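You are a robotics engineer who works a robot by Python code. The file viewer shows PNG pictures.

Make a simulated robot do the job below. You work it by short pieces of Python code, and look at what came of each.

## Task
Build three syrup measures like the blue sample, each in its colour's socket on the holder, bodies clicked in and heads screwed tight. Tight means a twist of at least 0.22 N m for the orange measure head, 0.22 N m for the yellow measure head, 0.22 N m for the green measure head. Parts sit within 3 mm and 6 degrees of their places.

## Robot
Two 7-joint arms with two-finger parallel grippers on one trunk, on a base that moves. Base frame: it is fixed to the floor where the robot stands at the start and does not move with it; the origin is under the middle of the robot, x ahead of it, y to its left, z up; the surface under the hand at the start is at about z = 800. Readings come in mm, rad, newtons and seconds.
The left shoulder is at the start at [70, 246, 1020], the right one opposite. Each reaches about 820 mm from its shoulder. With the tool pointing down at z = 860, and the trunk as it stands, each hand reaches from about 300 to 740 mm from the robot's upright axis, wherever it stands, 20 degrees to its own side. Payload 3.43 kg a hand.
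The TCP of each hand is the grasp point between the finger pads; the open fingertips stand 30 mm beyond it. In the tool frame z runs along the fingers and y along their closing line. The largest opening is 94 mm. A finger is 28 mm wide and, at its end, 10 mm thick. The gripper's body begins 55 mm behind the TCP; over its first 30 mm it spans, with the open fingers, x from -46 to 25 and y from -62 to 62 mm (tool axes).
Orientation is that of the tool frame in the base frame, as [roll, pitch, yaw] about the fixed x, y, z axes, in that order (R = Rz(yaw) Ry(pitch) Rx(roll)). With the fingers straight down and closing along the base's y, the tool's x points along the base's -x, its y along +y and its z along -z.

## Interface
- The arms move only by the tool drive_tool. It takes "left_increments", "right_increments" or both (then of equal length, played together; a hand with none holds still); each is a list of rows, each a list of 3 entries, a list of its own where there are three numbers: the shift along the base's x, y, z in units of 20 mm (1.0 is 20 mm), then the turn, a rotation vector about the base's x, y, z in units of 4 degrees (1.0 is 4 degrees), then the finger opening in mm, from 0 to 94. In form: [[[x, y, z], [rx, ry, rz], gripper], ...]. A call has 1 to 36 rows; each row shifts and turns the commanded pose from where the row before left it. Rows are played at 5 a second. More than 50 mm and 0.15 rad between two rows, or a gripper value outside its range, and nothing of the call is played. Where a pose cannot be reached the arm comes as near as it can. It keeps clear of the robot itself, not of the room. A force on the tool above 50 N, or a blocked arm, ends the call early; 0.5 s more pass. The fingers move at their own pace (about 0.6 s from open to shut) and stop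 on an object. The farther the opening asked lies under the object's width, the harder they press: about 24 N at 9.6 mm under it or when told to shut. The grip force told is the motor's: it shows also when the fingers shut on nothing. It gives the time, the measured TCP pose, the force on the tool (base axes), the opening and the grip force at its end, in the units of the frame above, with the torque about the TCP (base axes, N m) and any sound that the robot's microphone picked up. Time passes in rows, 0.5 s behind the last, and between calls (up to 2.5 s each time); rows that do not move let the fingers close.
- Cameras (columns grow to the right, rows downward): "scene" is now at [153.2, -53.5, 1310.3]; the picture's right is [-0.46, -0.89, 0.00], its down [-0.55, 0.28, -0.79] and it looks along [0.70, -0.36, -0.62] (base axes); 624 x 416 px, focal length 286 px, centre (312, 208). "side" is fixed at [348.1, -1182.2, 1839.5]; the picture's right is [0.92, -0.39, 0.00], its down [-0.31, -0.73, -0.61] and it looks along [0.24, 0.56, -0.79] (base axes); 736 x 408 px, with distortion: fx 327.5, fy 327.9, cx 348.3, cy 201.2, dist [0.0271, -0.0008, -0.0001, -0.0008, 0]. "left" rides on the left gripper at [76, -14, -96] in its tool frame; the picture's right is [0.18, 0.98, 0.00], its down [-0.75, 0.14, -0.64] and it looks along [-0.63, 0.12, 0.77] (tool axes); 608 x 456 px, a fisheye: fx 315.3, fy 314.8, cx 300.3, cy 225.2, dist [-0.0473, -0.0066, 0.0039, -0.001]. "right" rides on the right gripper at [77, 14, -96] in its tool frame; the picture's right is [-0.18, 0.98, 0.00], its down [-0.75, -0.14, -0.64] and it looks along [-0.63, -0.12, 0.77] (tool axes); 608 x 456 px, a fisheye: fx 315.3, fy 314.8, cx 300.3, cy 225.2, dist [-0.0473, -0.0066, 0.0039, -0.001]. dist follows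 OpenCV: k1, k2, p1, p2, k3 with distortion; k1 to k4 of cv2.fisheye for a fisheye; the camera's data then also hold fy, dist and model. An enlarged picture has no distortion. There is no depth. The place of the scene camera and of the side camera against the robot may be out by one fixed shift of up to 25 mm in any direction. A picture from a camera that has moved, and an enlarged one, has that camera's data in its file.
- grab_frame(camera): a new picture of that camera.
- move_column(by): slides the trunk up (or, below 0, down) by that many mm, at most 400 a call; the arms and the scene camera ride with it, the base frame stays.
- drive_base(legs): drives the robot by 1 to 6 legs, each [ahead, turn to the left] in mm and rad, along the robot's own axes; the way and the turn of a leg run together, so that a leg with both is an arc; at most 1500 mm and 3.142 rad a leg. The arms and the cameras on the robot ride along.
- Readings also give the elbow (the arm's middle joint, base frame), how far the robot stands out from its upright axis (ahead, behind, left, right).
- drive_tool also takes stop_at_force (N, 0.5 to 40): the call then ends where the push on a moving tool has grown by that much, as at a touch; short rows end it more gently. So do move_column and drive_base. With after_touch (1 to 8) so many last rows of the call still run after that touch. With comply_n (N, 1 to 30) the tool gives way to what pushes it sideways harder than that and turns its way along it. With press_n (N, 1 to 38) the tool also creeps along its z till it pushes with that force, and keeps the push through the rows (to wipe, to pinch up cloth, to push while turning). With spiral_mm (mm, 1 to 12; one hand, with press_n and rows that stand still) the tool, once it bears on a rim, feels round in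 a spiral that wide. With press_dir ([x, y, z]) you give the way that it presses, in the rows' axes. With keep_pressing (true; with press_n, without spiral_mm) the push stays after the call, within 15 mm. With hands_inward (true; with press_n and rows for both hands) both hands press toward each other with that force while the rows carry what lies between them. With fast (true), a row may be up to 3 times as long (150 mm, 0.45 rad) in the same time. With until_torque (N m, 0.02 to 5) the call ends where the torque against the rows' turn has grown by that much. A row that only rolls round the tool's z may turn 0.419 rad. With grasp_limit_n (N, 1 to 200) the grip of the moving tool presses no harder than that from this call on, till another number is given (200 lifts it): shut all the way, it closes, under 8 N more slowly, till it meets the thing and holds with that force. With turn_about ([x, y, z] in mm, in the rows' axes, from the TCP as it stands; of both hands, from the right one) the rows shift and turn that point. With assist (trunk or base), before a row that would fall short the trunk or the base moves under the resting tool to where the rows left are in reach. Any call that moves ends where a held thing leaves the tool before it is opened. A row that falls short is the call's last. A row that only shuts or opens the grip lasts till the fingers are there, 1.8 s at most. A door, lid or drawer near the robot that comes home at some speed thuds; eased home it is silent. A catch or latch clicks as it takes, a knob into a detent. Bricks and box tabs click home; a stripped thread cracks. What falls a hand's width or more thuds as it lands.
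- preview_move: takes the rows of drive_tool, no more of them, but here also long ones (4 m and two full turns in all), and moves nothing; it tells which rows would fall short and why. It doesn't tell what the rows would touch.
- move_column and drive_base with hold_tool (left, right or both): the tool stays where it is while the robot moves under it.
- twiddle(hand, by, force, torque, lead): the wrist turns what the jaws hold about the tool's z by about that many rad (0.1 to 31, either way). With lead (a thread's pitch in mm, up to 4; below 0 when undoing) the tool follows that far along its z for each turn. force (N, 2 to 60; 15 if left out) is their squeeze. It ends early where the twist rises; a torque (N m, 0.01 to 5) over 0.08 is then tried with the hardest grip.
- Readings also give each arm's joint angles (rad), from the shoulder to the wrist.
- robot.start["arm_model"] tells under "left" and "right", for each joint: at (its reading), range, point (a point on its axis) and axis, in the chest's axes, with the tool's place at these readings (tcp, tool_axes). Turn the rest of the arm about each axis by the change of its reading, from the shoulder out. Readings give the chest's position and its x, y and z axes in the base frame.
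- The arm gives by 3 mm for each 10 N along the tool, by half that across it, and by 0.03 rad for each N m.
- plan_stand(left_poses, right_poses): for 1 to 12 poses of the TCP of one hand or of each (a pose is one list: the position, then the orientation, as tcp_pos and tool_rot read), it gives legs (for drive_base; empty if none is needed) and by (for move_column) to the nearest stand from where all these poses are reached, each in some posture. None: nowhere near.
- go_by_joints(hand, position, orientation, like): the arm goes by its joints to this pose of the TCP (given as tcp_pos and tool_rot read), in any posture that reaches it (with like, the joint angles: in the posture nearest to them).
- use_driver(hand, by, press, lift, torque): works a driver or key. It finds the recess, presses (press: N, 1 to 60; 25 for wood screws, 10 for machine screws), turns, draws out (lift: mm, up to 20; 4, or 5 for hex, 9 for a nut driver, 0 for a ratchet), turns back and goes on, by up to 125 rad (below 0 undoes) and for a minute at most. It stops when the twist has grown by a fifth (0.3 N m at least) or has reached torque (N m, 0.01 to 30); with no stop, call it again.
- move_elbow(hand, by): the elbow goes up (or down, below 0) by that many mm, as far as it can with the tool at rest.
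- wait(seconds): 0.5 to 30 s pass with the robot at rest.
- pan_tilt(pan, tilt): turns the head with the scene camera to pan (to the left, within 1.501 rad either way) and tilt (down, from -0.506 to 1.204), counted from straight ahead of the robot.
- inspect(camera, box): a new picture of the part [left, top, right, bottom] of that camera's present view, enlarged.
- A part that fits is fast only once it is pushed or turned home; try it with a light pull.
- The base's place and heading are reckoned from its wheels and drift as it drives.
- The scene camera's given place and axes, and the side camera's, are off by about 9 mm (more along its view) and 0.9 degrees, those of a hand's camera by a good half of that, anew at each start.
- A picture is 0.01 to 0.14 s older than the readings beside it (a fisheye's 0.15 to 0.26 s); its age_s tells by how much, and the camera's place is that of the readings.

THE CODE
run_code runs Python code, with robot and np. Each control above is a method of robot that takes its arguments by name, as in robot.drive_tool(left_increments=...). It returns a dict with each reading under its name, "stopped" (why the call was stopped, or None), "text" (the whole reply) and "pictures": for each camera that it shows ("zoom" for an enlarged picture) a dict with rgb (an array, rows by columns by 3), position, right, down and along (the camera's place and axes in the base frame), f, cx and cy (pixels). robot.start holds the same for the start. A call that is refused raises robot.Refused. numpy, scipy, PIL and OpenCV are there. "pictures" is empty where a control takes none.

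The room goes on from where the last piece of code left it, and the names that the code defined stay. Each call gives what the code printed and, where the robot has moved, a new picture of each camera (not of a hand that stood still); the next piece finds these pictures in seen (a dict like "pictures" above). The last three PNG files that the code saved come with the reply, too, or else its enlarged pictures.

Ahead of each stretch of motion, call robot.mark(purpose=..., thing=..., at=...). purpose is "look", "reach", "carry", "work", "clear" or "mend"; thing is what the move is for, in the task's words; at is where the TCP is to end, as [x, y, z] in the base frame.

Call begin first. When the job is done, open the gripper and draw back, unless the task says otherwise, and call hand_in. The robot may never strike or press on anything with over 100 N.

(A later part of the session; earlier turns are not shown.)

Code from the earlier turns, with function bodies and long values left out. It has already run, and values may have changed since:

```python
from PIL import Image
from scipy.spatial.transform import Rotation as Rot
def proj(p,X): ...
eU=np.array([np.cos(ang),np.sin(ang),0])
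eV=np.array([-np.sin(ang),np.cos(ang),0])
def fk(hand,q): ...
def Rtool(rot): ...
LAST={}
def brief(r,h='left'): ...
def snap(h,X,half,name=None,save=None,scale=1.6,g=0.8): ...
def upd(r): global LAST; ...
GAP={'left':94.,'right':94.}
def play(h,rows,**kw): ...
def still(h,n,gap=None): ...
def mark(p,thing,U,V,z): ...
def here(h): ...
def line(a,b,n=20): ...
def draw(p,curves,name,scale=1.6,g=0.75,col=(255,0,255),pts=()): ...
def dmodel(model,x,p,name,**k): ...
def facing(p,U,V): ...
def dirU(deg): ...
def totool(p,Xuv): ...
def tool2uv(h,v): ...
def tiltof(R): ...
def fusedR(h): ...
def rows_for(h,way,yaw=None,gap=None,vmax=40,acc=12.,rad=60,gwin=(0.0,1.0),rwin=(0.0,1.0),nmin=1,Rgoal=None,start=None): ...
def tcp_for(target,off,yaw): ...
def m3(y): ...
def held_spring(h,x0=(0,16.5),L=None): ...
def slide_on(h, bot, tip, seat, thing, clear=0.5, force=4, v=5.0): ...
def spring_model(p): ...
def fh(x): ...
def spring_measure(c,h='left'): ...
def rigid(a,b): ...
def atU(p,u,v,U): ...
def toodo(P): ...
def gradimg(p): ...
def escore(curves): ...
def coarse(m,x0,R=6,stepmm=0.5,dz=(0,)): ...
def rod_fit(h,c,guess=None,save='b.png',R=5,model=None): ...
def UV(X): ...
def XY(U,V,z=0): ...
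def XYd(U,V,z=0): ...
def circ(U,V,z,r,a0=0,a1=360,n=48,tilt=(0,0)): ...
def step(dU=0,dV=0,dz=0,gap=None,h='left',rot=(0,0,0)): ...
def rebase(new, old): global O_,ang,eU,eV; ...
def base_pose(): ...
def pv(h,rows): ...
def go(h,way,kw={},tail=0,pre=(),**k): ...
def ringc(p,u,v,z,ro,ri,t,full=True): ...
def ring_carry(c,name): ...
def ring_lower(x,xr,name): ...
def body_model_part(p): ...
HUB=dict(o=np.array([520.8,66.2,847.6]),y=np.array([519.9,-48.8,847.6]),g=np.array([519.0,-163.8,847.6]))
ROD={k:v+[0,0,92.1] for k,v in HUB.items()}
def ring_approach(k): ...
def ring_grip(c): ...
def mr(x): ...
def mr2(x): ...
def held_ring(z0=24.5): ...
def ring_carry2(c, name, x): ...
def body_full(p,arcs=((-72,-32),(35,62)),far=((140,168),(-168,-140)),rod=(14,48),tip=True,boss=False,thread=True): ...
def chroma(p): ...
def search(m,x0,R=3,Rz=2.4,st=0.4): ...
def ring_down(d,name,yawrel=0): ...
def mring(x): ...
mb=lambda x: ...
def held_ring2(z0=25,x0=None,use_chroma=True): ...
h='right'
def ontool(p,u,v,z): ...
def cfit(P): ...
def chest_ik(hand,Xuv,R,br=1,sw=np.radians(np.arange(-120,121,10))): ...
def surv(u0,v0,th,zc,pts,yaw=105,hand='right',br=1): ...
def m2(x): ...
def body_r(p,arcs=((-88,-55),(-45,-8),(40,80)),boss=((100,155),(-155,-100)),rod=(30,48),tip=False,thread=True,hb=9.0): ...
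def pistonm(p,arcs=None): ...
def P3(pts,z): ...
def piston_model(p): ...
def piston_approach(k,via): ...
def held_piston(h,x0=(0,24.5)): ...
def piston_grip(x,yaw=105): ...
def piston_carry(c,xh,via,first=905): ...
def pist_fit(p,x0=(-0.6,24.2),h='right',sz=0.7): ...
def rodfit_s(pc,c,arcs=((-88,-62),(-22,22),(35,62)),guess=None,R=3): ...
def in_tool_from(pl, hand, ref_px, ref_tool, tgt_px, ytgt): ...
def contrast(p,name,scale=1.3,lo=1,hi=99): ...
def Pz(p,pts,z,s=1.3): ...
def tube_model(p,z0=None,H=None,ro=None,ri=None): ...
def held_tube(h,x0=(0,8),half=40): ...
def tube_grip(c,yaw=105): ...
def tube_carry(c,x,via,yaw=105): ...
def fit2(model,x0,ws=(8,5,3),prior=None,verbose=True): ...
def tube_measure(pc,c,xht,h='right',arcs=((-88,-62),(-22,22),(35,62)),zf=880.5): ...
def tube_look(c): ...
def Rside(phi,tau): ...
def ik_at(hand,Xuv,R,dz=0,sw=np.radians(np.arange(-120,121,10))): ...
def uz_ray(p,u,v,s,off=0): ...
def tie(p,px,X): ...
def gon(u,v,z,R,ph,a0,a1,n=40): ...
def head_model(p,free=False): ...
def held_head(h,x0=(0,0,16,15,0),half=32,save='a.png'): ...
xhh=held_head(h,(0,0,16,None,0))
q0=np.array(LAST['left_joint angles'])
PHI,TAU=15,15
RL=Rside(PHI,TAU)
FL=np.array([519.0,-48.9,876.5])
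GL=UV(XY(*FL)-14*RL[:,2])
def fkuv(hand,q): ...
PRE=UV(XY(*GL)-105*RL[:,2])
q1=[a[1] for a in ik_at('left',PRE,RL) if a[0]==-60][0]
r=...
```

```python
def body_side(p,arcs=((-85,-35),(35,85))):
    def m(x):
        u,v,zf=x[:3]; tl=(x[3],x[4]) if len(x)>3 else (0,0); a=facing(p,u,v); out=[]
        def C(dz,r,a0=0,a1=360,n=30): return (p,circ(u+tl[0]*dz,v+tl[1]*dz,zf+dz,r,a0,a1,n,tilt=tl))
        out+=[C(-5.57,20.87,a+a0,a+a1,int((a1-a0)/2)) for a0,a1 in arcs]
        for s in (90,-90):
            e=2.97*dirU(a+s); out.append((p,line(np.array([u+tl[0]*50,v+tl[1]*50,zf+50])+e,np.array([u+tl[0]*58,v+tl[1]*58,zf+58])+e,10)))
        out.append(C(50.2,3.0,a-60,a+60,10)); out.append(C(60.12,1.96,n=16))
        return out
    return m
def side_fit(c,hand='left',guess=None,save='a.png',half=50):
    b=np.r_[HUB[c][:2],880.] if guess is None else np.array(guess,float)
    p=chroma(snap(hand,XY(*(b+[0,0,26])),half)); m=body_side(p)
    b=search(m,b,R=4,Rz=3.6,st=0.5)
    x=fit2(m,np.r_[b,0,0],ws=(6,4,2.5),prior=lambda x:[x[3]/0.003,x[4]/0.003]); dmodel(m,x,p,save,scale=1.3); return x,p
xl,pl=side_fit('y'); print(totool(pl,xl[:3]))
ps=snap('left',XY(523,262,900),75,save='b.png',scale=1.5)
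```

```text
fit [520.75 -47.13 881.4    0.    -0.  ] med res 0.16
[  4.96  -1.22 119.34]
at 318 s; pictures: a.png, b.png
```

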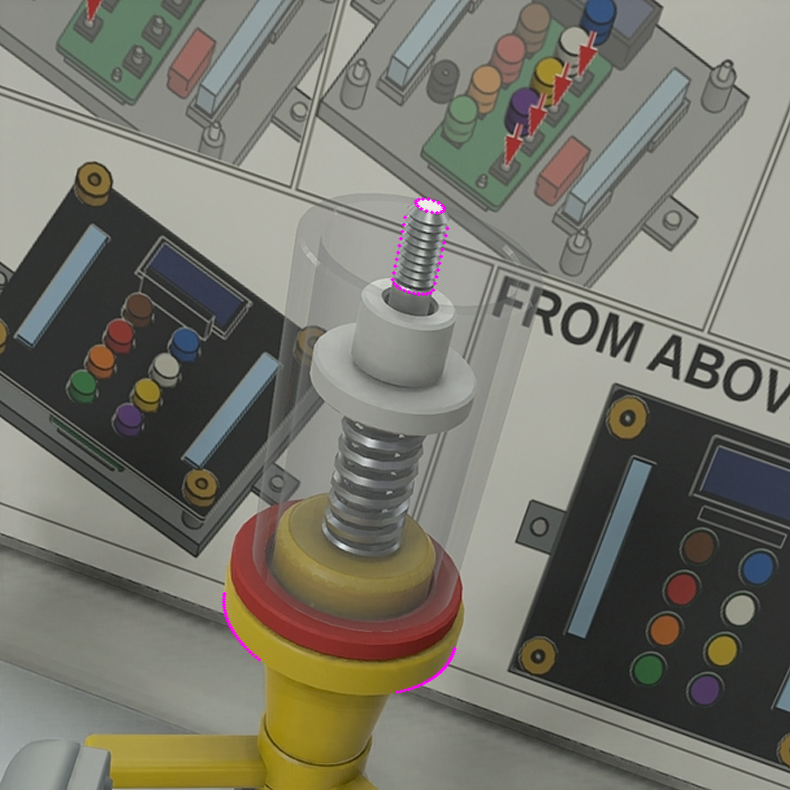

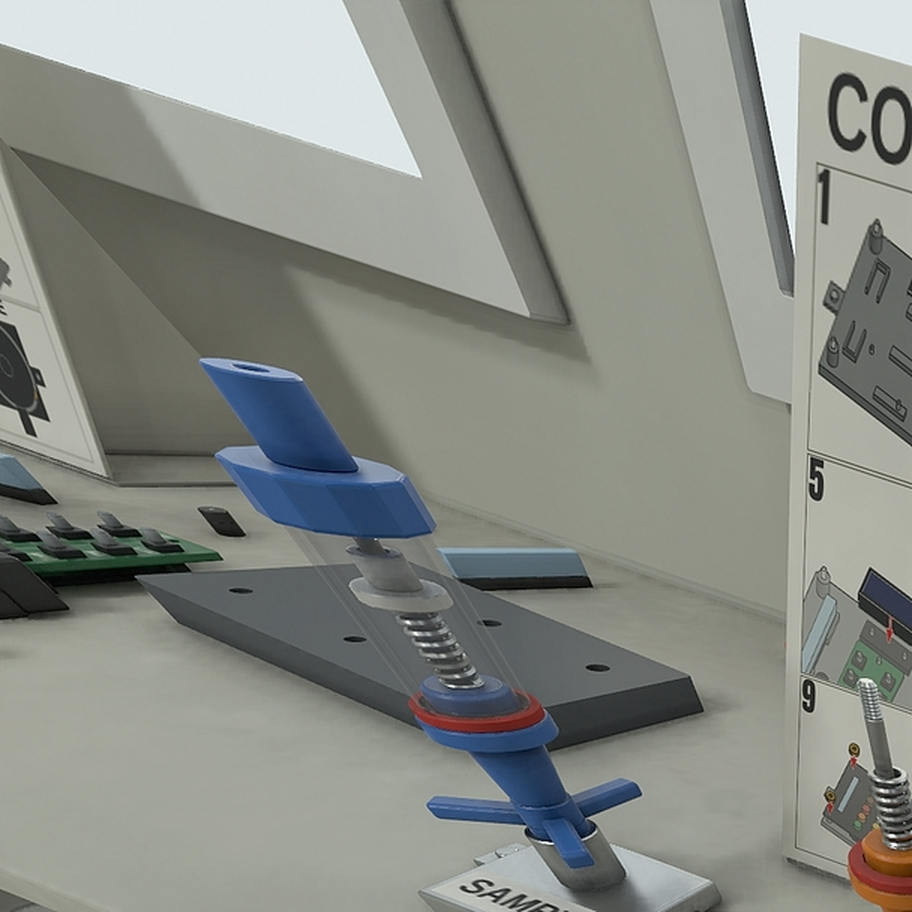

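```python
def spin_rows(h,rows,deg,win=(0.0,1.0),level=True):
    n=len(rows); i0,i1=int(round(win[0]*n)),int(round(win[1]*n)); k=i1-i0
    w=np.ones(k); w[0]=w[-1]=0.4; w[1]=w[-2]=0.8; w/=w.sum()
    assert abs(np.radians(deg))*w.max()<0.147,(np.radians(deg)*w.max(),k)
    out=[[list(a),list(b),c] for a,b,c in rows]
    for i in range(k): out[i0+i][1][2]+=float(deg*w[i]/4)
    return out
def pad(h,rows,n,lead=0):
    g0=GAP[h]; return [[[0,0,0],[0,0,0],float(g0)] for i in range(lead)]+rows+[[[0,0,0],[0,0,0],rows[-1][2] if rows else float(g0)] for i in range(n-lead-len(rows))]
def play2(L,R_,check=True,**kw):
    if check:
        t=robot.preview_move(left_increments=L,right_increments=R_)['text']; assert 'short' not in t and 'in reach' in t,t
    r=upd(robot.drive_tool(left_increments=L,right_increments=R_,**kw)); GAP['left']=L[-1][2]; GAP['right']=R_[-1][2]; brief(r,'left'); brief(r,'right')
    print([l for l in r['text'].split('\n') if not any(l.startswith(k) for k in ('clock','left_','right_','trunk travel','robot x','stands out','chest','head pan'))]); return r
h='right'; P=here(h); YH=285
t=tcp_for(ROD['y']+[0,0,21],[xhh[0],xhh[1],xhh[2]+30],YH)
R_rows=rows_for(h,[(P[0]-4,P[1]+2,915),(700,-560,990),(600,-300,1022),(t[0]+2,t[1]-22,1026),t],vmax=36,rad=50)
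R_rows=spin_rows(h,R_rows,YH-tiltof(Rot.from_matrix(fusedR(h)))[2],(0.14,1.0)); print(len(R_rows))
GL=UV(XY(*(xl[:3]-[0,0,2.5]))-14*RL[:,2])
L_rows=rows_for('left',[GL],vmax=14,acc=5,Rgoal=RL); print(len(L_rows),GL)
L_rows=pad('left',L_rows,len(R_rows),lead=len(R_rows)-len(L_rows)-6)
print(robot.preview_move(left_increments=L_rows,right_increments=R_rows)['text'])
```

```text
29
10 [507.68 -50.63 882.53]
every row is in reach
at 318 s; pictures: scene, side
```

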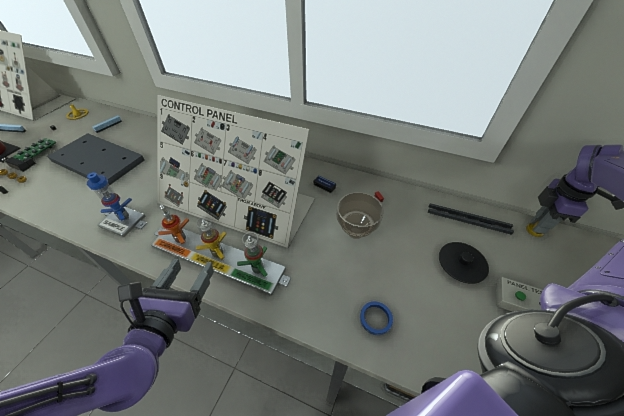

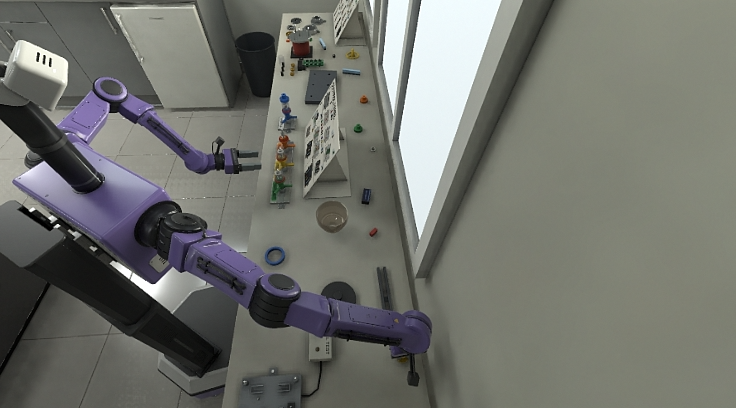

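```python
mark('carry','yellow measure head',*(t-[0,0,21]))
r=play2(L_rows,R_rows,check=False)
xl,pl=side_fit('y',guess=xl[:3],half=55); print(totool(pl,xl[:3]))
```

```text
stopped: None | t 324.3 | UV [507.3  -50.65 881.4 ] rot [3.141, -1.309, -0.049] F [0.0, -0.2, 0.1] T [0.0, -0.03, 0.01] gap 59.7 grip 0.0 q [1.597, 0.225, 0.897, 1.56, -0.648, 0.777, 2.138] chest 1147.6
stopped: None | t 324.3 | UV [ 520.98  -49.09 1006.2 ] rot [-3.14, 0.002, 1.516] F [-1.3, 0.7, 0.1] T [-0.05, -0.01, 0.0] gap 18.3 grip 12.0 q [1.574, 0.325, 1.717, 1.15, 0.789, 2.114, -0.759] chest 1147.6
["left joints allow a turn about the tool's z of: [2.094, -3.316]", "right joints allow a turn about the tool's z of: [4.363, -2.269]", 'stops so far: 2']
fit [520.21 -48.67 880.66   0.    -0.  ] med res 0.18
[ 2.64  1.43 12.73]
at 324 s; pictures: scene, right, left, side, a.png
```

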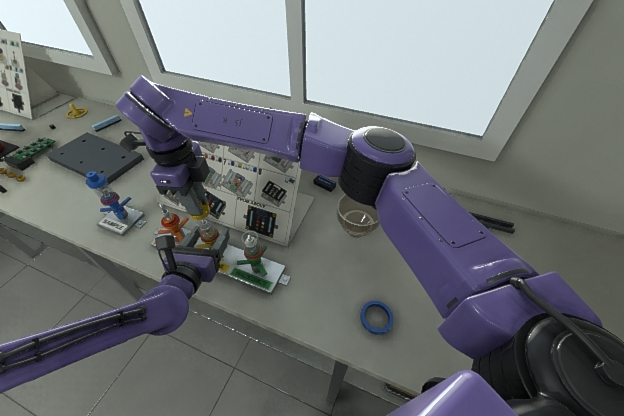

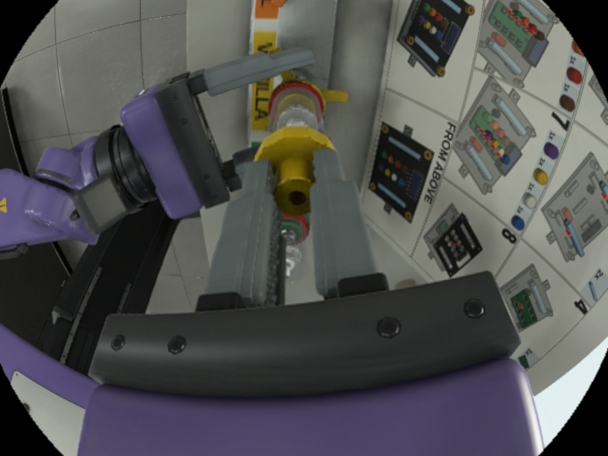

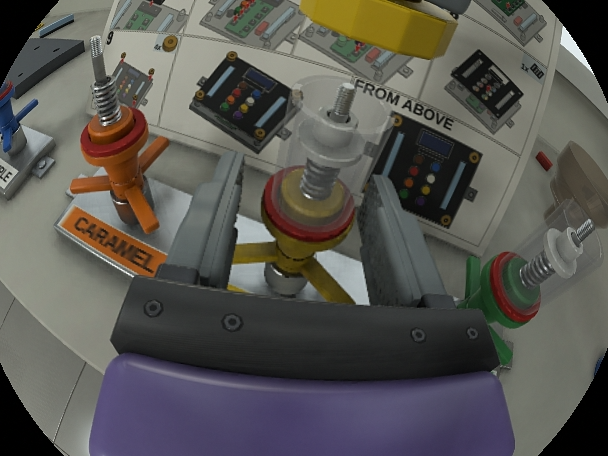

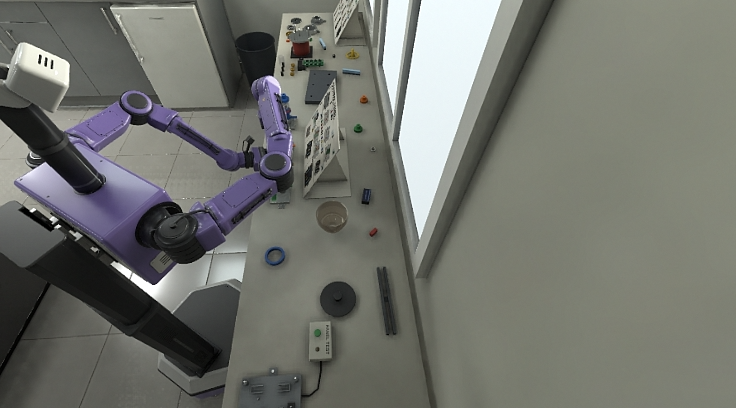

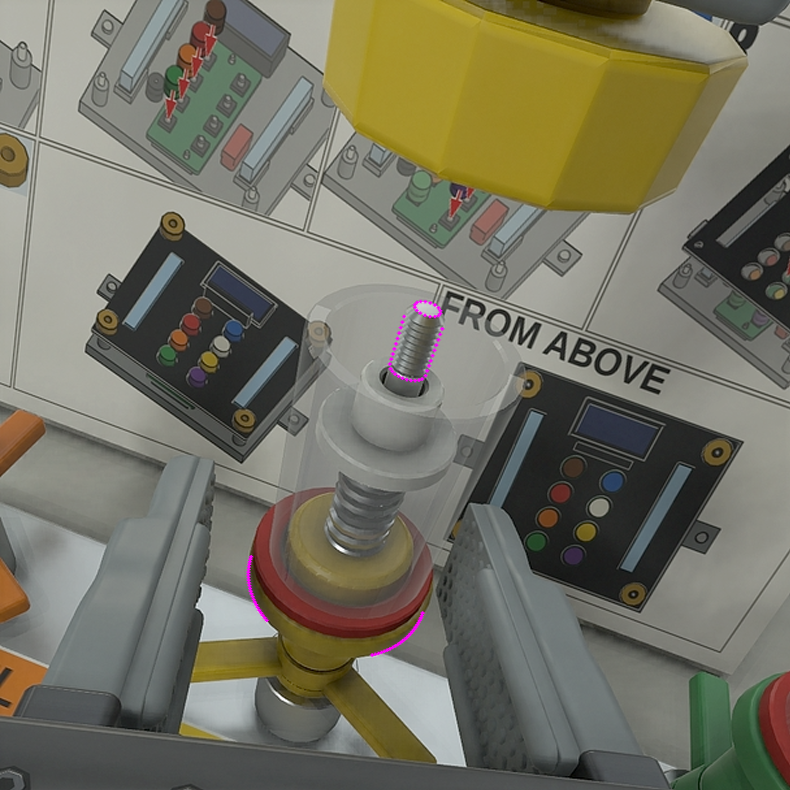

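```python
yv=Rtool(LAST['left_tool_rot'])[:,1]; d=1.4*np.array([yv@eU,yv@eV,0])
mark('reach','yellow body',*(here('left')+d))
play('left',[step(d[0]*.6,d[1]*.6,0,gap=53),step(d[0]*.4,d[1]*.4,0,gap=47),step(gap=42),step(gap=37),step(gap=33),step(gap=33)])
xl,pl=side_fit('y',guess=xl[:3],half=55); print(totool(pl,xl[:3]),np.degrees(xl[3:]))
pl2=snap('left',XY(520,-49,952),30,save='b.png',scale=1.4)
pr=snap('right',XY(520,-49,915),45,save='c.png',scale=1.4)
```

```text
stopped: None | t 326.2 | UV [508.33 -51.58 881.4 ] rot [3.138, -1.307, -0.045] F [0.1, 0.2, 0.8] T [-0.02, 0.01, 0.0] gap 40.3 grip 18.5 q [1.597, 0.223, 0.897, 1.562, -0.642, 0.778, 2.135] chest 1147.6
    ["left joints allow a turn about the tool's z of: [2.094, -3.316]", 'stops so far: 2']
fit [526.69 -49.19 878.03   0.     0.  ] med res 0.42
[ 1.53  2.46 18.59] [0.03 0.13]
at 326 s; pictures: scene, left, side, a.png, b.png, c.png
```

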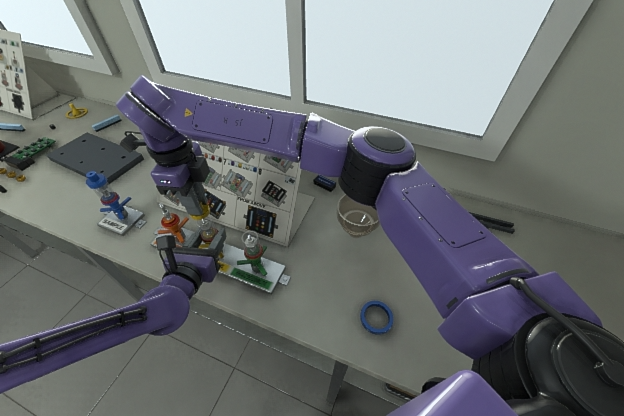

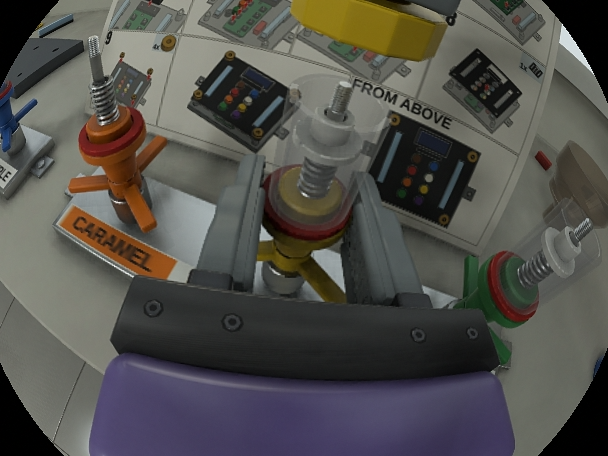

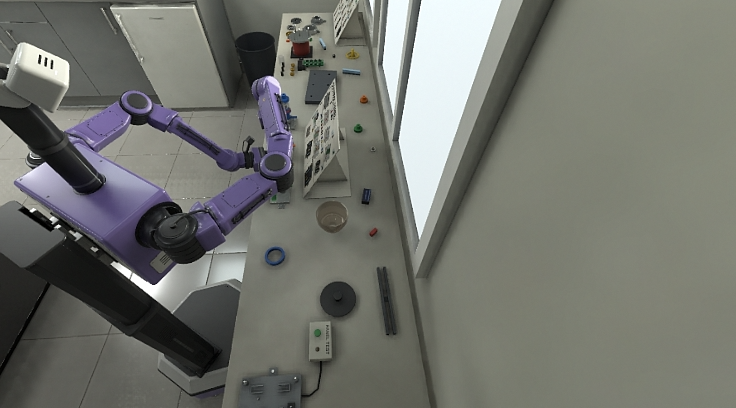

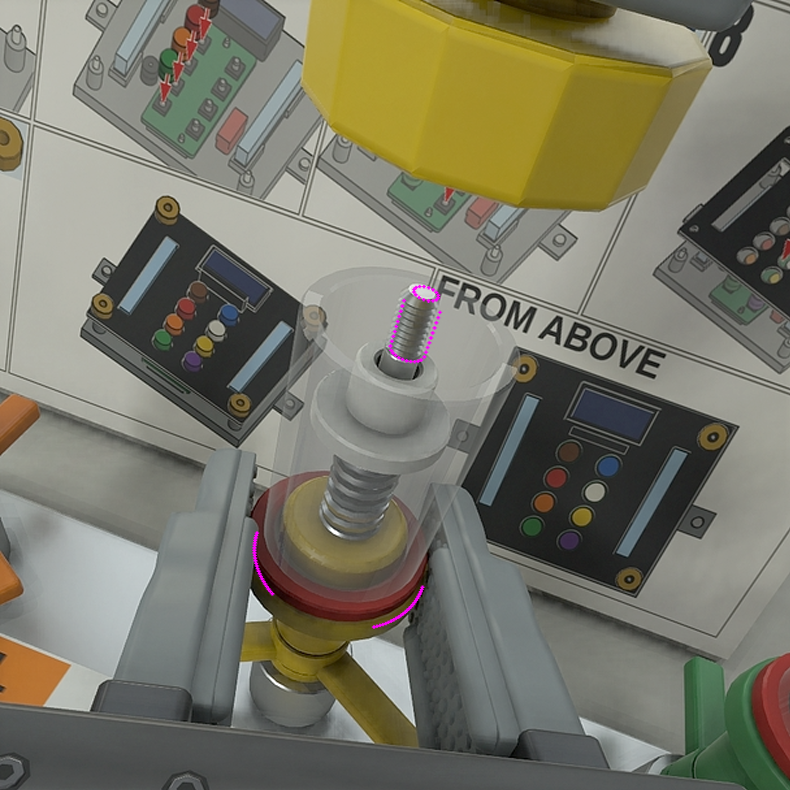

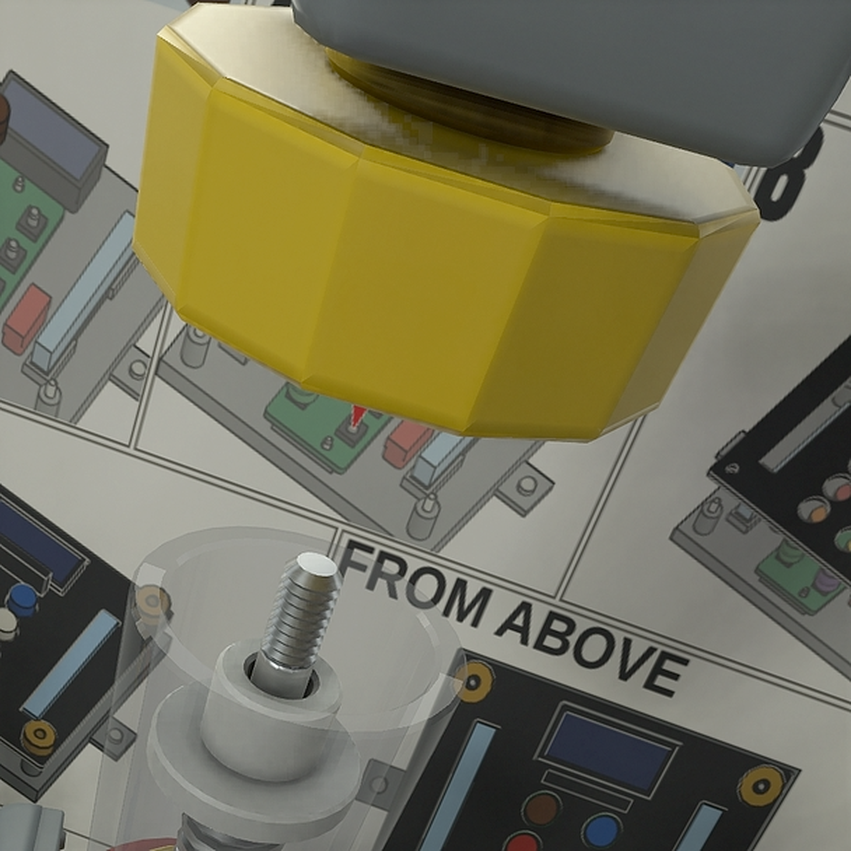

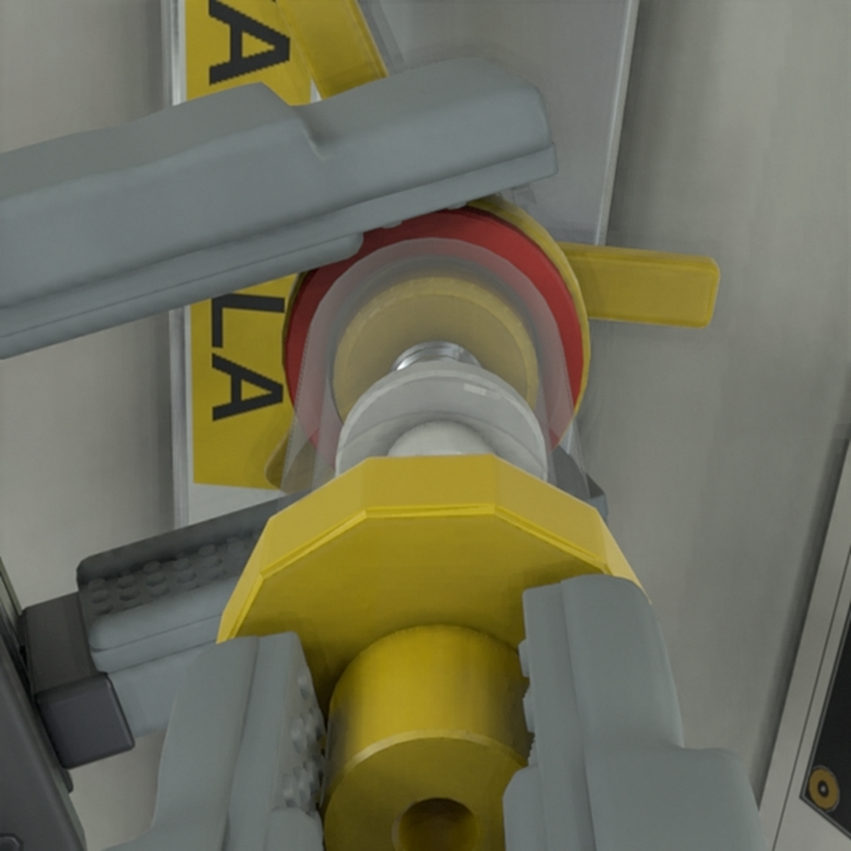

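```python
def rod_side(guess,hand='left',save=None,half=55):
    p=chroma(snap(hand,XY(*(guess+[0,0,26])),half)); m=body_side(p,arcs=((-75,-35),(25,55)))
    b=search(m,guess,R=1.2,Rz=1.2,st=0.3)
    x=fit2(m,np.r_[b,0,0],ws=(4,3,2),prior=lambda x:[x[3]/0.003,x[4]/0.003,*((x[:3]-guess)/0.7)])
    return x,dmodel(m,x,p,save,scale=1.0)
xl,i1=rod_side(tool2uv('left',[2.64,0.1,12.73])); print(totool(pl2,xl[:3]),np.degrees(xl[3:]))
def head_side(p):
    def m(x):
        u,v,z0,ph=x[:4]; a=facing(p,u,v); tl=x[4:6] if len(x)>4 else (0,0)
        def T(X,dz):
            Q=np.array([UV(q) for q in X]); du=Q[:,0]-u; dv=Q[:,1]-v; return (p,X+XYd(tl[0]*dz,tl[1]*dz)+np.outer(-du*tl[0]-dv*tl[1],[0,0,1.]))
        out=[T(gon(u,v,z0+0.3,20.9,ph,a-70,a+70,60),0),T(gon(u,v,z0+11.9,20.45,ph,a-45,a+50,40),12)]
        ks=[ph+30*k for k in range(-24,24) if abs((ph+30*k-a+180)%360-180)<100 and abs(ph+30*k-a)<181]
        V=[XY(*(np.array([u,v,z0+6])+20.9*dirU(k))) for k in ks]; uu=proj(p,V); ax=proj(p,[XY(u,v,z0+12),XY(u,v,z0)]); n=np.array([ax[1,1]-ax[0,1],ax[0,0]-ax[1,0]]); s=(uu-ax[0])@n
        dd=[(q-p['position']) for q in V]; hh=[np.arctan2(q@eV,q@eU) for q in dd]
        for i in (int(np.argmin(hh)),int(np.argmax(hh))):
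            e=20.9*dirU(ks[i]); out.append((p,line(np.array([u+tl[0]*1.5,v+tl[1]*1.5,z0+1.5])+e,np.array([u+tl[0]*10.5,v+tl[1]*10.5,z0+10.5])+e,16)))
        return out
    return m
def head_side_fit(guess,save='b.png',half=32,ph0=None):
    p=chroma(snap('left',XY(*(guess+[0,0,-6])),half)); m=head_side(p); best=(-1,None)
    for ph_ in (np.arange(0,30,2.) if ph0 is None else [ph0]):
        for du in np.arange(-3,3.1,1.):
            for dv in np.arange(-3,3.1,0.5):
                for dz in np.arange(-3,3.1,0.5):
                    x=np.r_[guess+[du,dv,dz],ph_]; s=escore(m(x)[:1])
                    if s>best[0]: best=(s,x)
    x=fit2(m,np.r_[best[1],0,0],ws=(12,8,4,2.5),prior=lambda x:[x[4]/0.004,x[5]/0.004]); return x,p,m
hb=tool2uv('right',[xhh[0],xhh[1],xhh[2]+30]); print('head underside by right hand',hb)
Rr=Rtool(LAST['right_tool_rot']); vdir=Rr@np.array([np.cos(np.radians(xhh[3])),np.sin(np.radians(xhh[3])),0]); ph0=np.degrees(np.arctan2(vdir@eV,vdir@eU))%30
xs_,p_,m_=head_side_fit(hb,ph0=ph0)
mt=lambda y:[(p_,circ(y[0],y[1],y[2],1.96,n=24))]+[(p_,line(np.array([y[0],y[1],y[2]-9.5])+2.97*dirU(facing(p_,y[0],y[1])+s),np.array([y[0],y[1],y[2]-2.5])+2.97*dirU(facing(p_,y[0],y[1])+s),14)) for s in (90,-90)]
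tp0=xl[:3]+60.12*np.array([xl[3],xl[4],1]); tp=fit2(mt,tp0,ws=(6,4,2.5),prior=lambda y:(y-tp0)/0.3)
draw(p_,[X for q,X in m_(xs_)+mt(tp)],'b.png',scale=1.4); Image.fromarray(i1).save('a.png')
print('tip',tp,'head',xs_,'tip-head',tp-xs_[:3])
```

```text
fit [521.35 -48.38 880.82   0.    -0.  ] med res 0.23
[ 2.93  0.29 13.09] [ 0.03 -0.17]
head underside by right hand [520.94 -48.64 959.8 ]
fit [521.23 -48.68 961.48  20.92   0.    -0.  ] med res 0.28
fit [521.43 -48.64 940.91] med res 0.17
tip [521.43 -48.64 940.91] head [521.23 -48.68 961.48  20.92   0.    -0.  ] tip-head [  0.2    0.04 -20.56]
at 326 s; pictures: b.png, a.png
```

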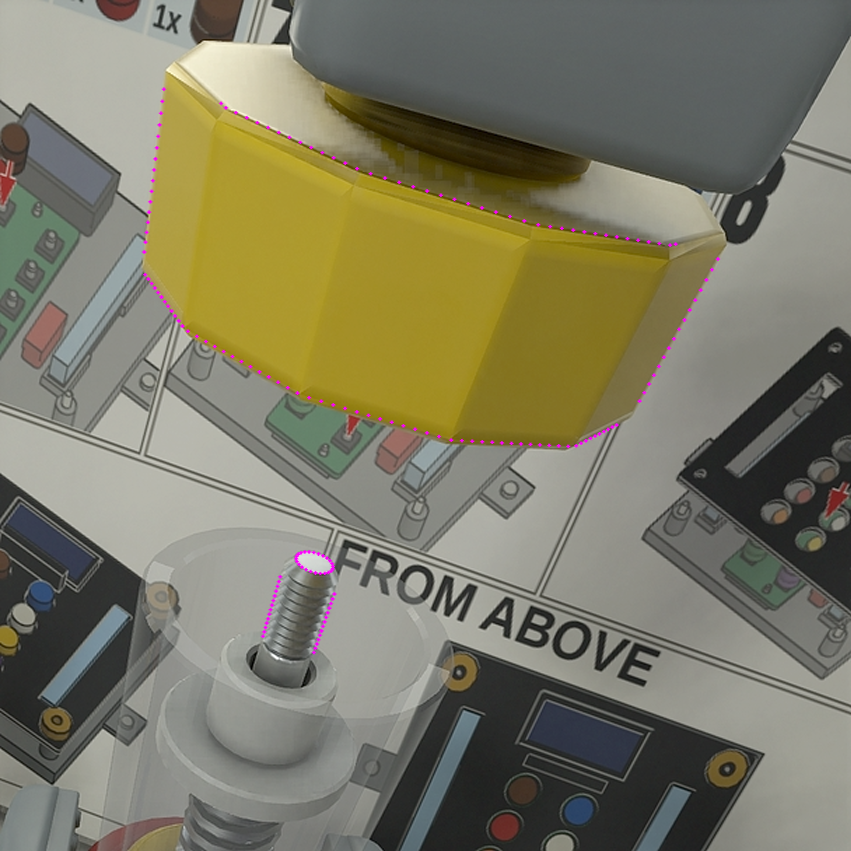

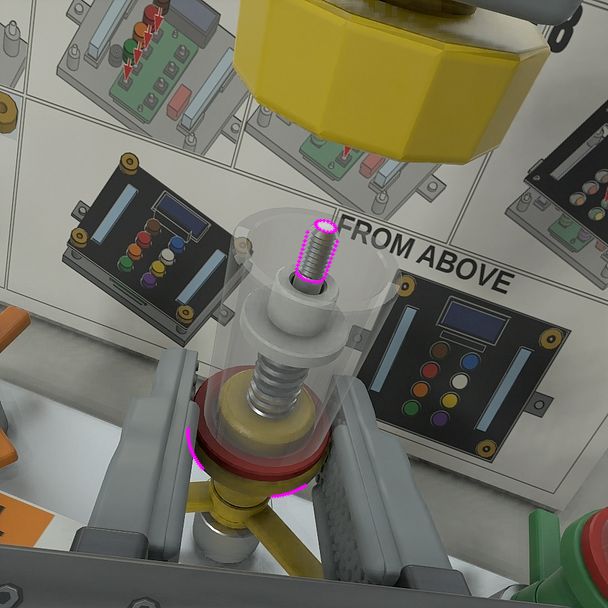

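```python
def flange_from_above(hand,guess):
    p=chroma(snap(hand,XY(*(guess+[0,0,20])),40)); a=facing(p,guess[0],guess[1])
    m=lambda x:[(p,circ(x[0],x[1],guess[2]-5.57,20.87,a+a0,a+a1,14)) for a0,a1 in ((-92,-68),(62,92))]
    x=fit2(m,coarse(m,guess[:2],2,0.25),ws=(5,3,2),prior=lambda x:[((x-guess[:2])@dirU(a)[:2])/0.1]); dmodel(m,x,p,'c.png',scale=1.0); return x
fr=flange_from_above('right',np.r_[hb[:2],hb[2]-20.56-60.12]); print('right cam: flange - head',fr-hb[:2], 'left cam:',xl[:2]-xs_[:2])
```

```text
fit [520.58 -48.72] med res 0.74
right cam: flange - head [-0.36 -0.08] left cam: [0.12 0.3 ]
at 326 s; pictures: c.png
```

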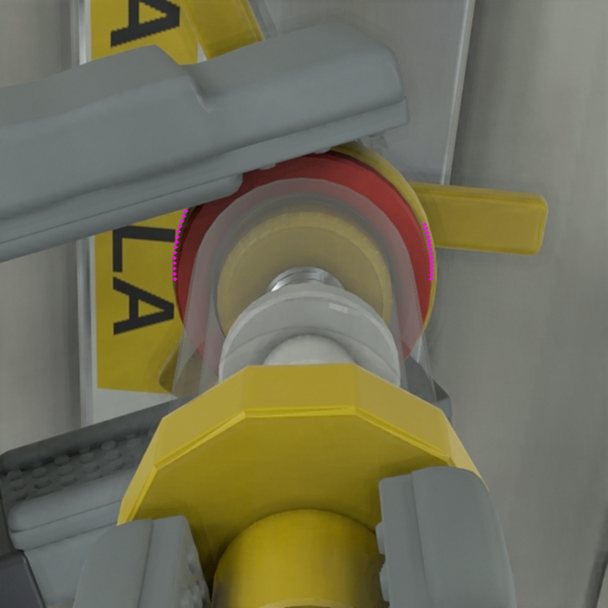

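```python
h='right'; P=here(h); TIPY=tp.copy()
mark('carry','yellow measure head',*(P+[0,0,-23]))
rows=[step(0,0,-z,h=h) for z in (4,5,5,3,2,1.5,1.5,1.5,1.5,1.5,1.5)]
r=play(h,rows,stop_at_force=4); print('went',here(h)-P, 'left F',r['left_ft_force'])
def head_now(prev,dz=0,ph=None,save='b.png'):
    g=prev[:3]+[0,0,dz]; p=chroma(snap('left',XY(*(g+[0,0,-2])),34)); m=head_side(p); best=(-1,None)
    for ph_ in (np.arange(0,30,1.5) if ph is None else [ph]):
        for dv in np.arange(-1.5,1.6,0.5):
            for z in np.arange(-3,3.1,0.3):
                x=np.r_[g+[0,dv,z],ph_]; s=escore(m(x)[:1])
                if s>best[0]: best=(s,x)
    x=fit2(m,np.r_[best[1],0,0],ws=(10,6,4,2.5),prior=lambda x:[x[4]/0.006,x[5]/0.006]); dmodel(m,x,p,save,scale=1.3); return x
xs2=head_now(xs_,(here(h)-P)[2],ph=xs_[3]); print('underside - tip',xs2[:3]-TIPY,np.degrees(xs2[4:]))
```

```text
stopped: stopped in row 11 (right hand): the force on the tool changed by as much as was asked; the commanded pose now lies on the row's line, as far along as the tool got | t 328.8 | UV [519.73 -50.75 985.3 ] rot [3.141, 0.002, 1.513] F [1.0, -0.6, 0.4] T [0.01, 0.03, -0.05] gap 18.3 grip 11.0 q [1.532, 0.33, 1.716, 1.161, 0.787, 2.07, -0.731] chest 1147.5
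    ["right joints allow a turn about the tool's z of: [4.538, -2.269]", 'stops so far: 2', "stopped in row 11 (right hand): the force on the tool changed by as much as was asked; the commanded pose now lies on the row's line, as far along as the tool got"]
went [ -1.38  -1.6  -20.6 ] left F [0.2, 0.3, -0.1]
fit [521.05 -48.44 939.38  20.87   0.    -0.  ] med res 0.19
underside - tip [-0.38  0.2  -1.53] [ 0.16 -0.19]
at 329 s; pictures: scene, right, side, b.png
```

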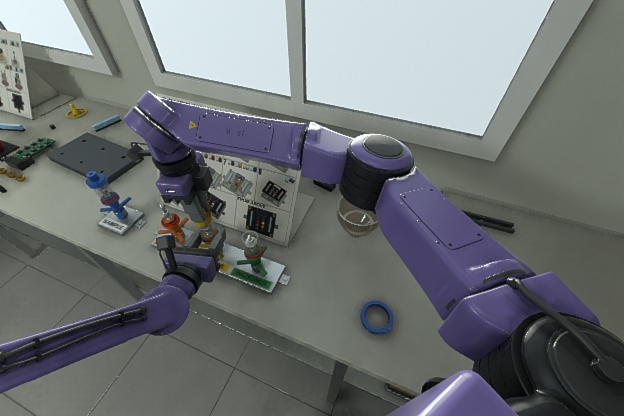

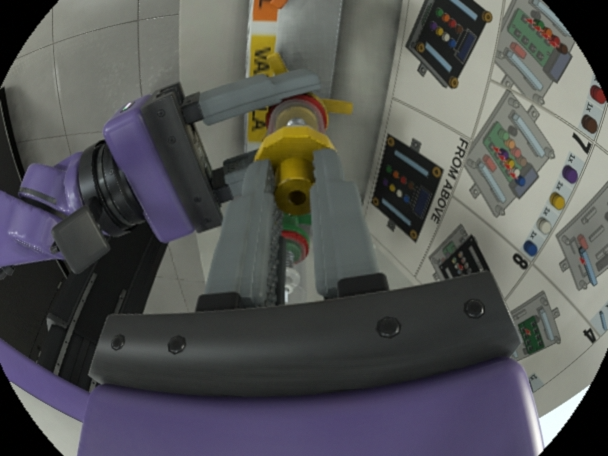

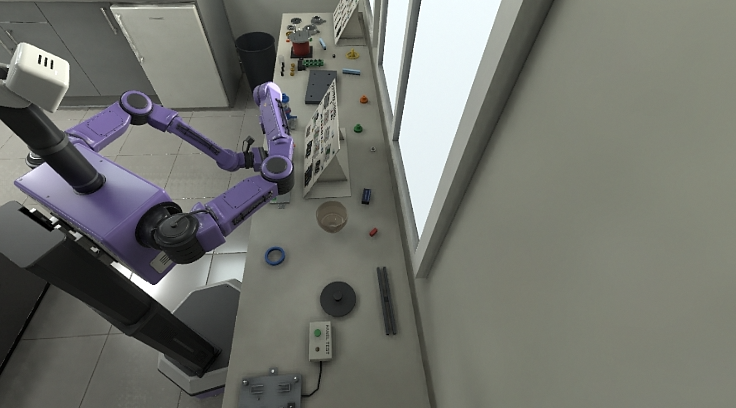

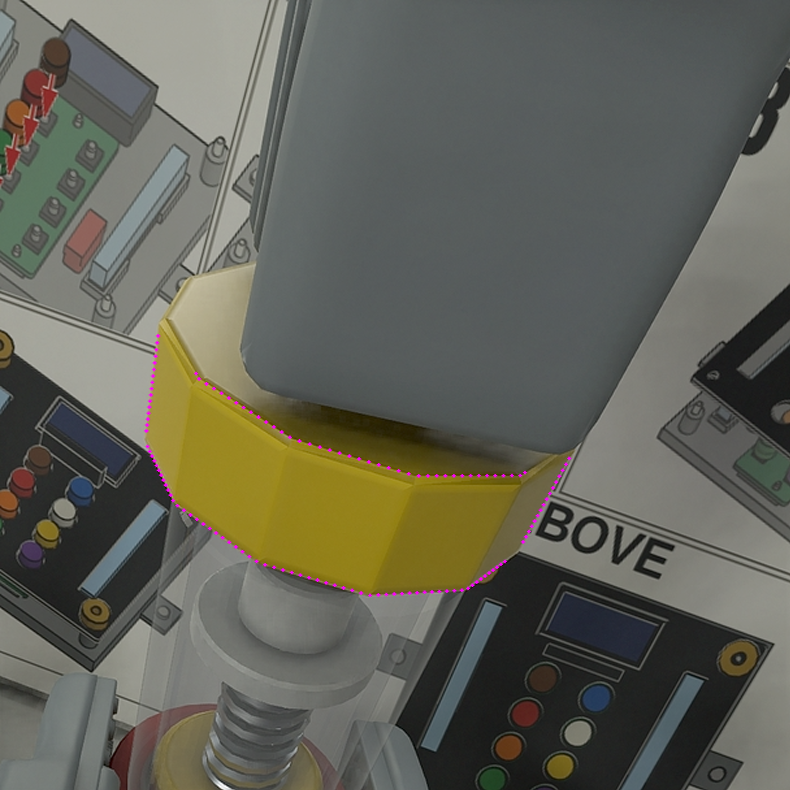

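```python
mark('work','yellow measure head',*(here(h)+[0,0,-1]))
rows=still(h,1)+[step(rot=(0,0,-a),h=h) for a in (8,14,20,20,20,20,20,20,20,20,20,14,8)]
r=play(h,rows,press_n=4,until_torque=0.12); print('left F',r['left_ft_force'],r['left_torque'])
xs3=head_now(xs2,-1); print('underside - tip',xs3[:3]-TIPY,np.degrees(xs3[4:]))
```

```text
stopped: None | t 332.3 | UV [520.03 -49.39 982.8 ] rot [-3.141, 0.002, -2.389] F [0.5, 1.1, 5.3] T [0.11, 0.01, 0.02] gap 18.3 grip 11.2 q [1.246, 0.215, 2.21, 1.162, 0.047, 2.485, 2.82] chest 1147.6
    ["right joints allow a turn about the tool's z of: [0.524, -6.283]", 'stops so far: 2']
left F [-1.3, -1.2, 0.0] [0.02, -0.03, -0.01]
fit [520.06 -49.45 938.93   7.76   0.    -0.  ] med res 0.33
underside - tip [-1.37 -0.81 -1.98] [ 0.1  -0.09]
at 332 s; pictures: scene, right, side, b.png
```

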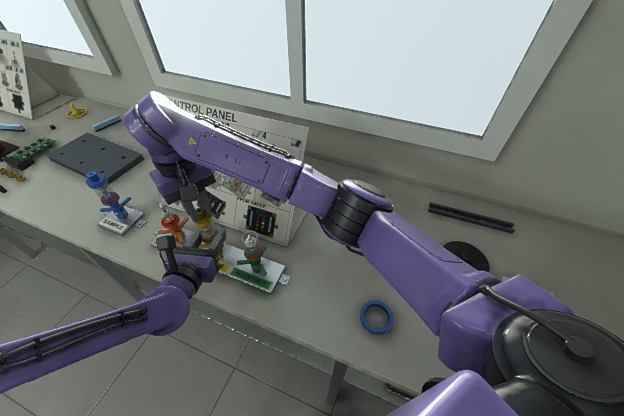

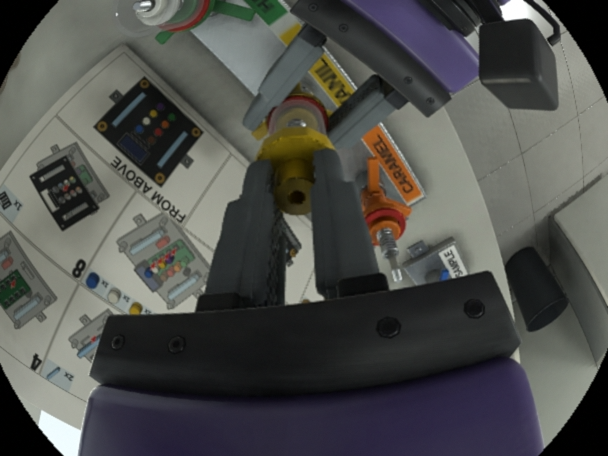

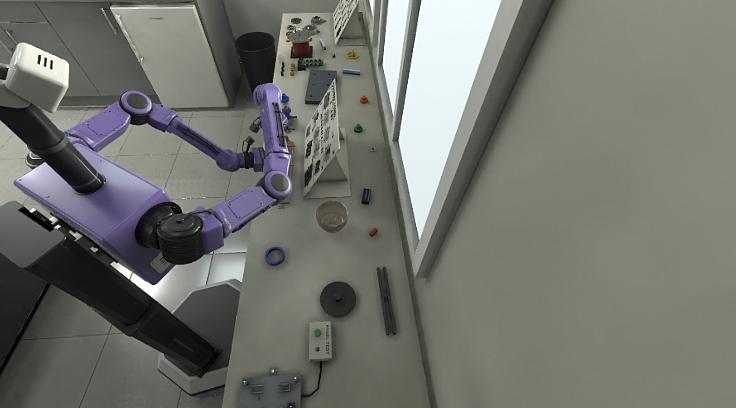

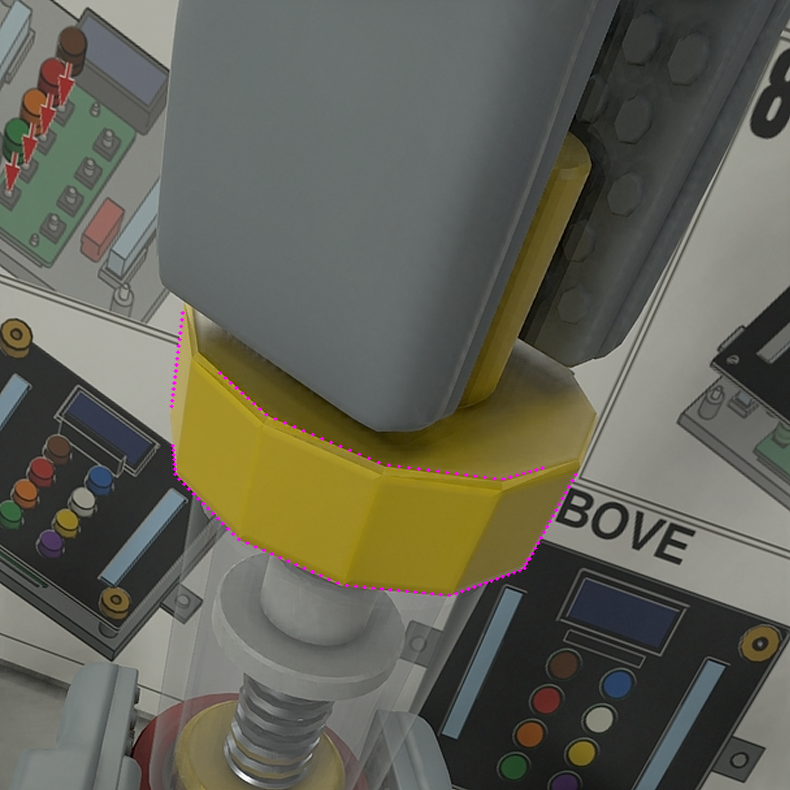

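```python
P=here(h); mark('work','yellow measure head',*(P+[0.8,0.4,3]))
r=play(h,[step(0.4,0.2,1.2,h=h),step(0.4,0.2,1.2,h=h),step(0,0,1.0,h=h)]+still(h,2)); print('mean',r.get('right_mean force'),'left',r['left_ft_force'],r.get('left_mean force'),'went',here(h)-P)
xs4=head_now(xs3,0,ph=xs3[3]); print('underside - tip',xs4[:3]-TIPY,np.degrees(xs4[4:]))
```

```text
stopped: None | t 333.3 | UV [520.64 -50.98 983.9 ] rot [3.14, 0.002, -2.392] F [0.2, 2.1, -2.8] T [0.07, 0.09, 0.01] gap 18.3 grip 11.3 q [1.246, 0.216, 2.213, 1.162, 0.049, 2.487, 2.819] chest 1147.5
    ["right joints allow a turn about the tool's z of: [0.524, -6.283]", 'stops so far: 2']
mean [-0.57, 2.24, -2.11] left [-0.8, -2.3, 2.0] [-0.87, -2.35, 1.35] went [ 0.62 -1.59  1.1 ]
fit [520.44 -49.3  939.52   7.21   0.    -0.  ] med res 0.32
underside - tip [-0.98 -0.66 -1.39] [ 0.14 -0.06]
at 333 s; pictures: scene, side, b.png
```

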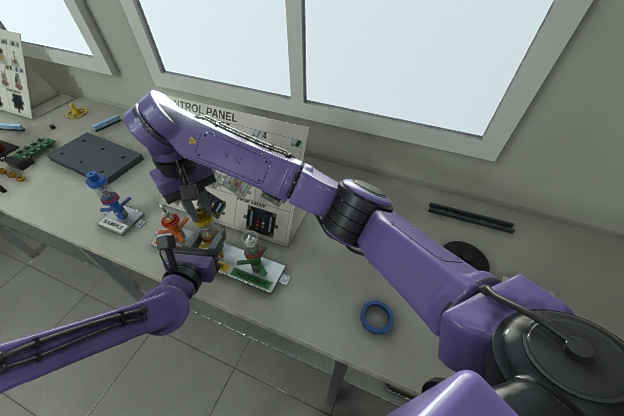

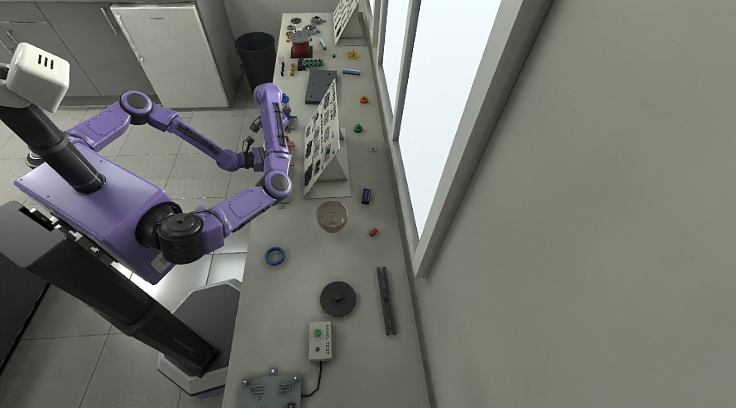

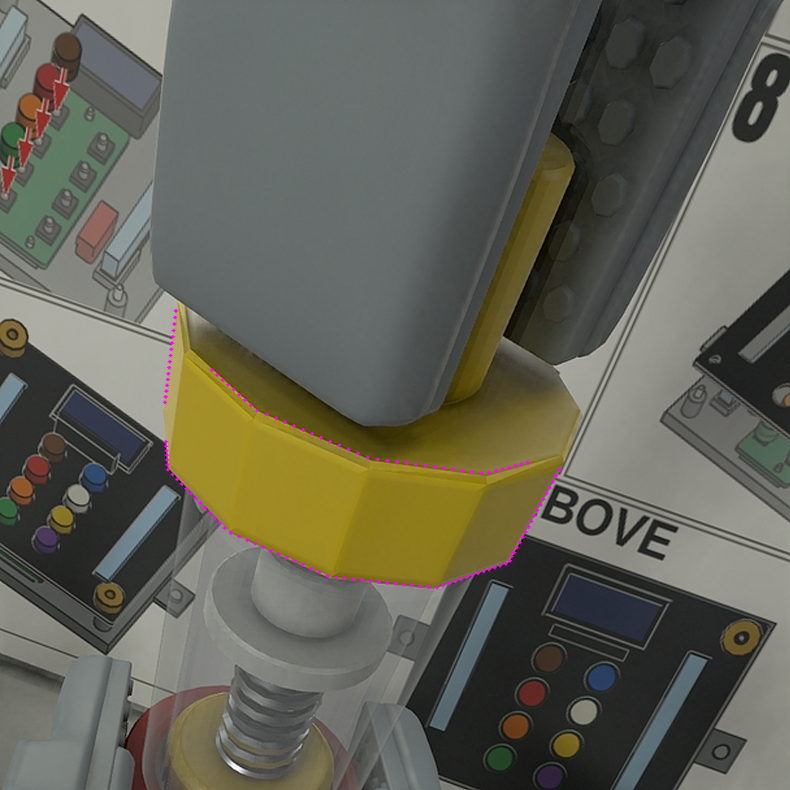

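```python
P=here(h); mark('work','yellow measure head',*(P+[0,0,-6]))
r=upd(robot.twiddle(hand='right',by=31,force=15,torque=0.29,lead=1.0)); print(r['text']); GAP['right']=float(r['right_finger_gap'])
print('went',here(h)-P)
xs5=head_now(xs3,(here(h)-P)[2]); print('underside - tip',xs5[:3]-TIPY,np.degrees(xs5[4:]))
```

```text
clock: 396.6
left_tcp_pos: [467.7, -205.5, 881.3]
left_tool_rot: [3.136, -1.307, -0.047]
left_ft_force: [-1.3, -0.7, -0.5]
left_mean force: [-0.57, 0.27, 0.23]
left_torque: [0.0, 0.02, -0.03]
left_finger_gap: 40.3
left_finger_force: 18.3
left_joint angles: [1.599, 0.223, 0.895, 1.562, -0.642, 0.778, 2.135]
left_elbow: [56.4, -59.0, 1134.5]
right_tcp_pos: [478.3, -207.6, 980.8]
right_tool_rot: [3.138, -0.015, -2.574]
right_ft_force: [-0.3, 0.1, 0.0]
right_mean force: [0.09, -0.24, -0.25]
right_torque: [0.01, 0.02, 0.01]
right_finger_gap: 29.0
right_finger_force: 0.0
right_joint angles: [1.26, 0.223, 2.18, 1.152, 0.112, 2.457, 3.03]
right_elbow: [405.5, -518.2, 1076.8]
trunk travel left (down, up): [-728.0, 112.0]
robot x, y, heading: [-46.5, -506.7, 0.654]
stands out: [653.0, 272.0, 362.0, 367.0]
chest position: [-48.3, -505.9, 1147.6]
chest axes: [[0.7899, 0.6133, -0.0001], [-0.6133, 0.7899, 0.0], [0.0001, 0.0001, 1.0]]
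head pan, tilt: [-0.602, 0.85]
stops so far: 2
fingers rolled: 19.024
strokes: 7
went [-1.76  0.59 -3.1 ]
fit [520.92 -48.97 935.88  -2.37  -0.     0.  ] med res 0.41
underside - tip [-0.51 -0.33 -5.04] [-0.14  0.17]
at 397 s; pictures: scene, right, side, b.png
```

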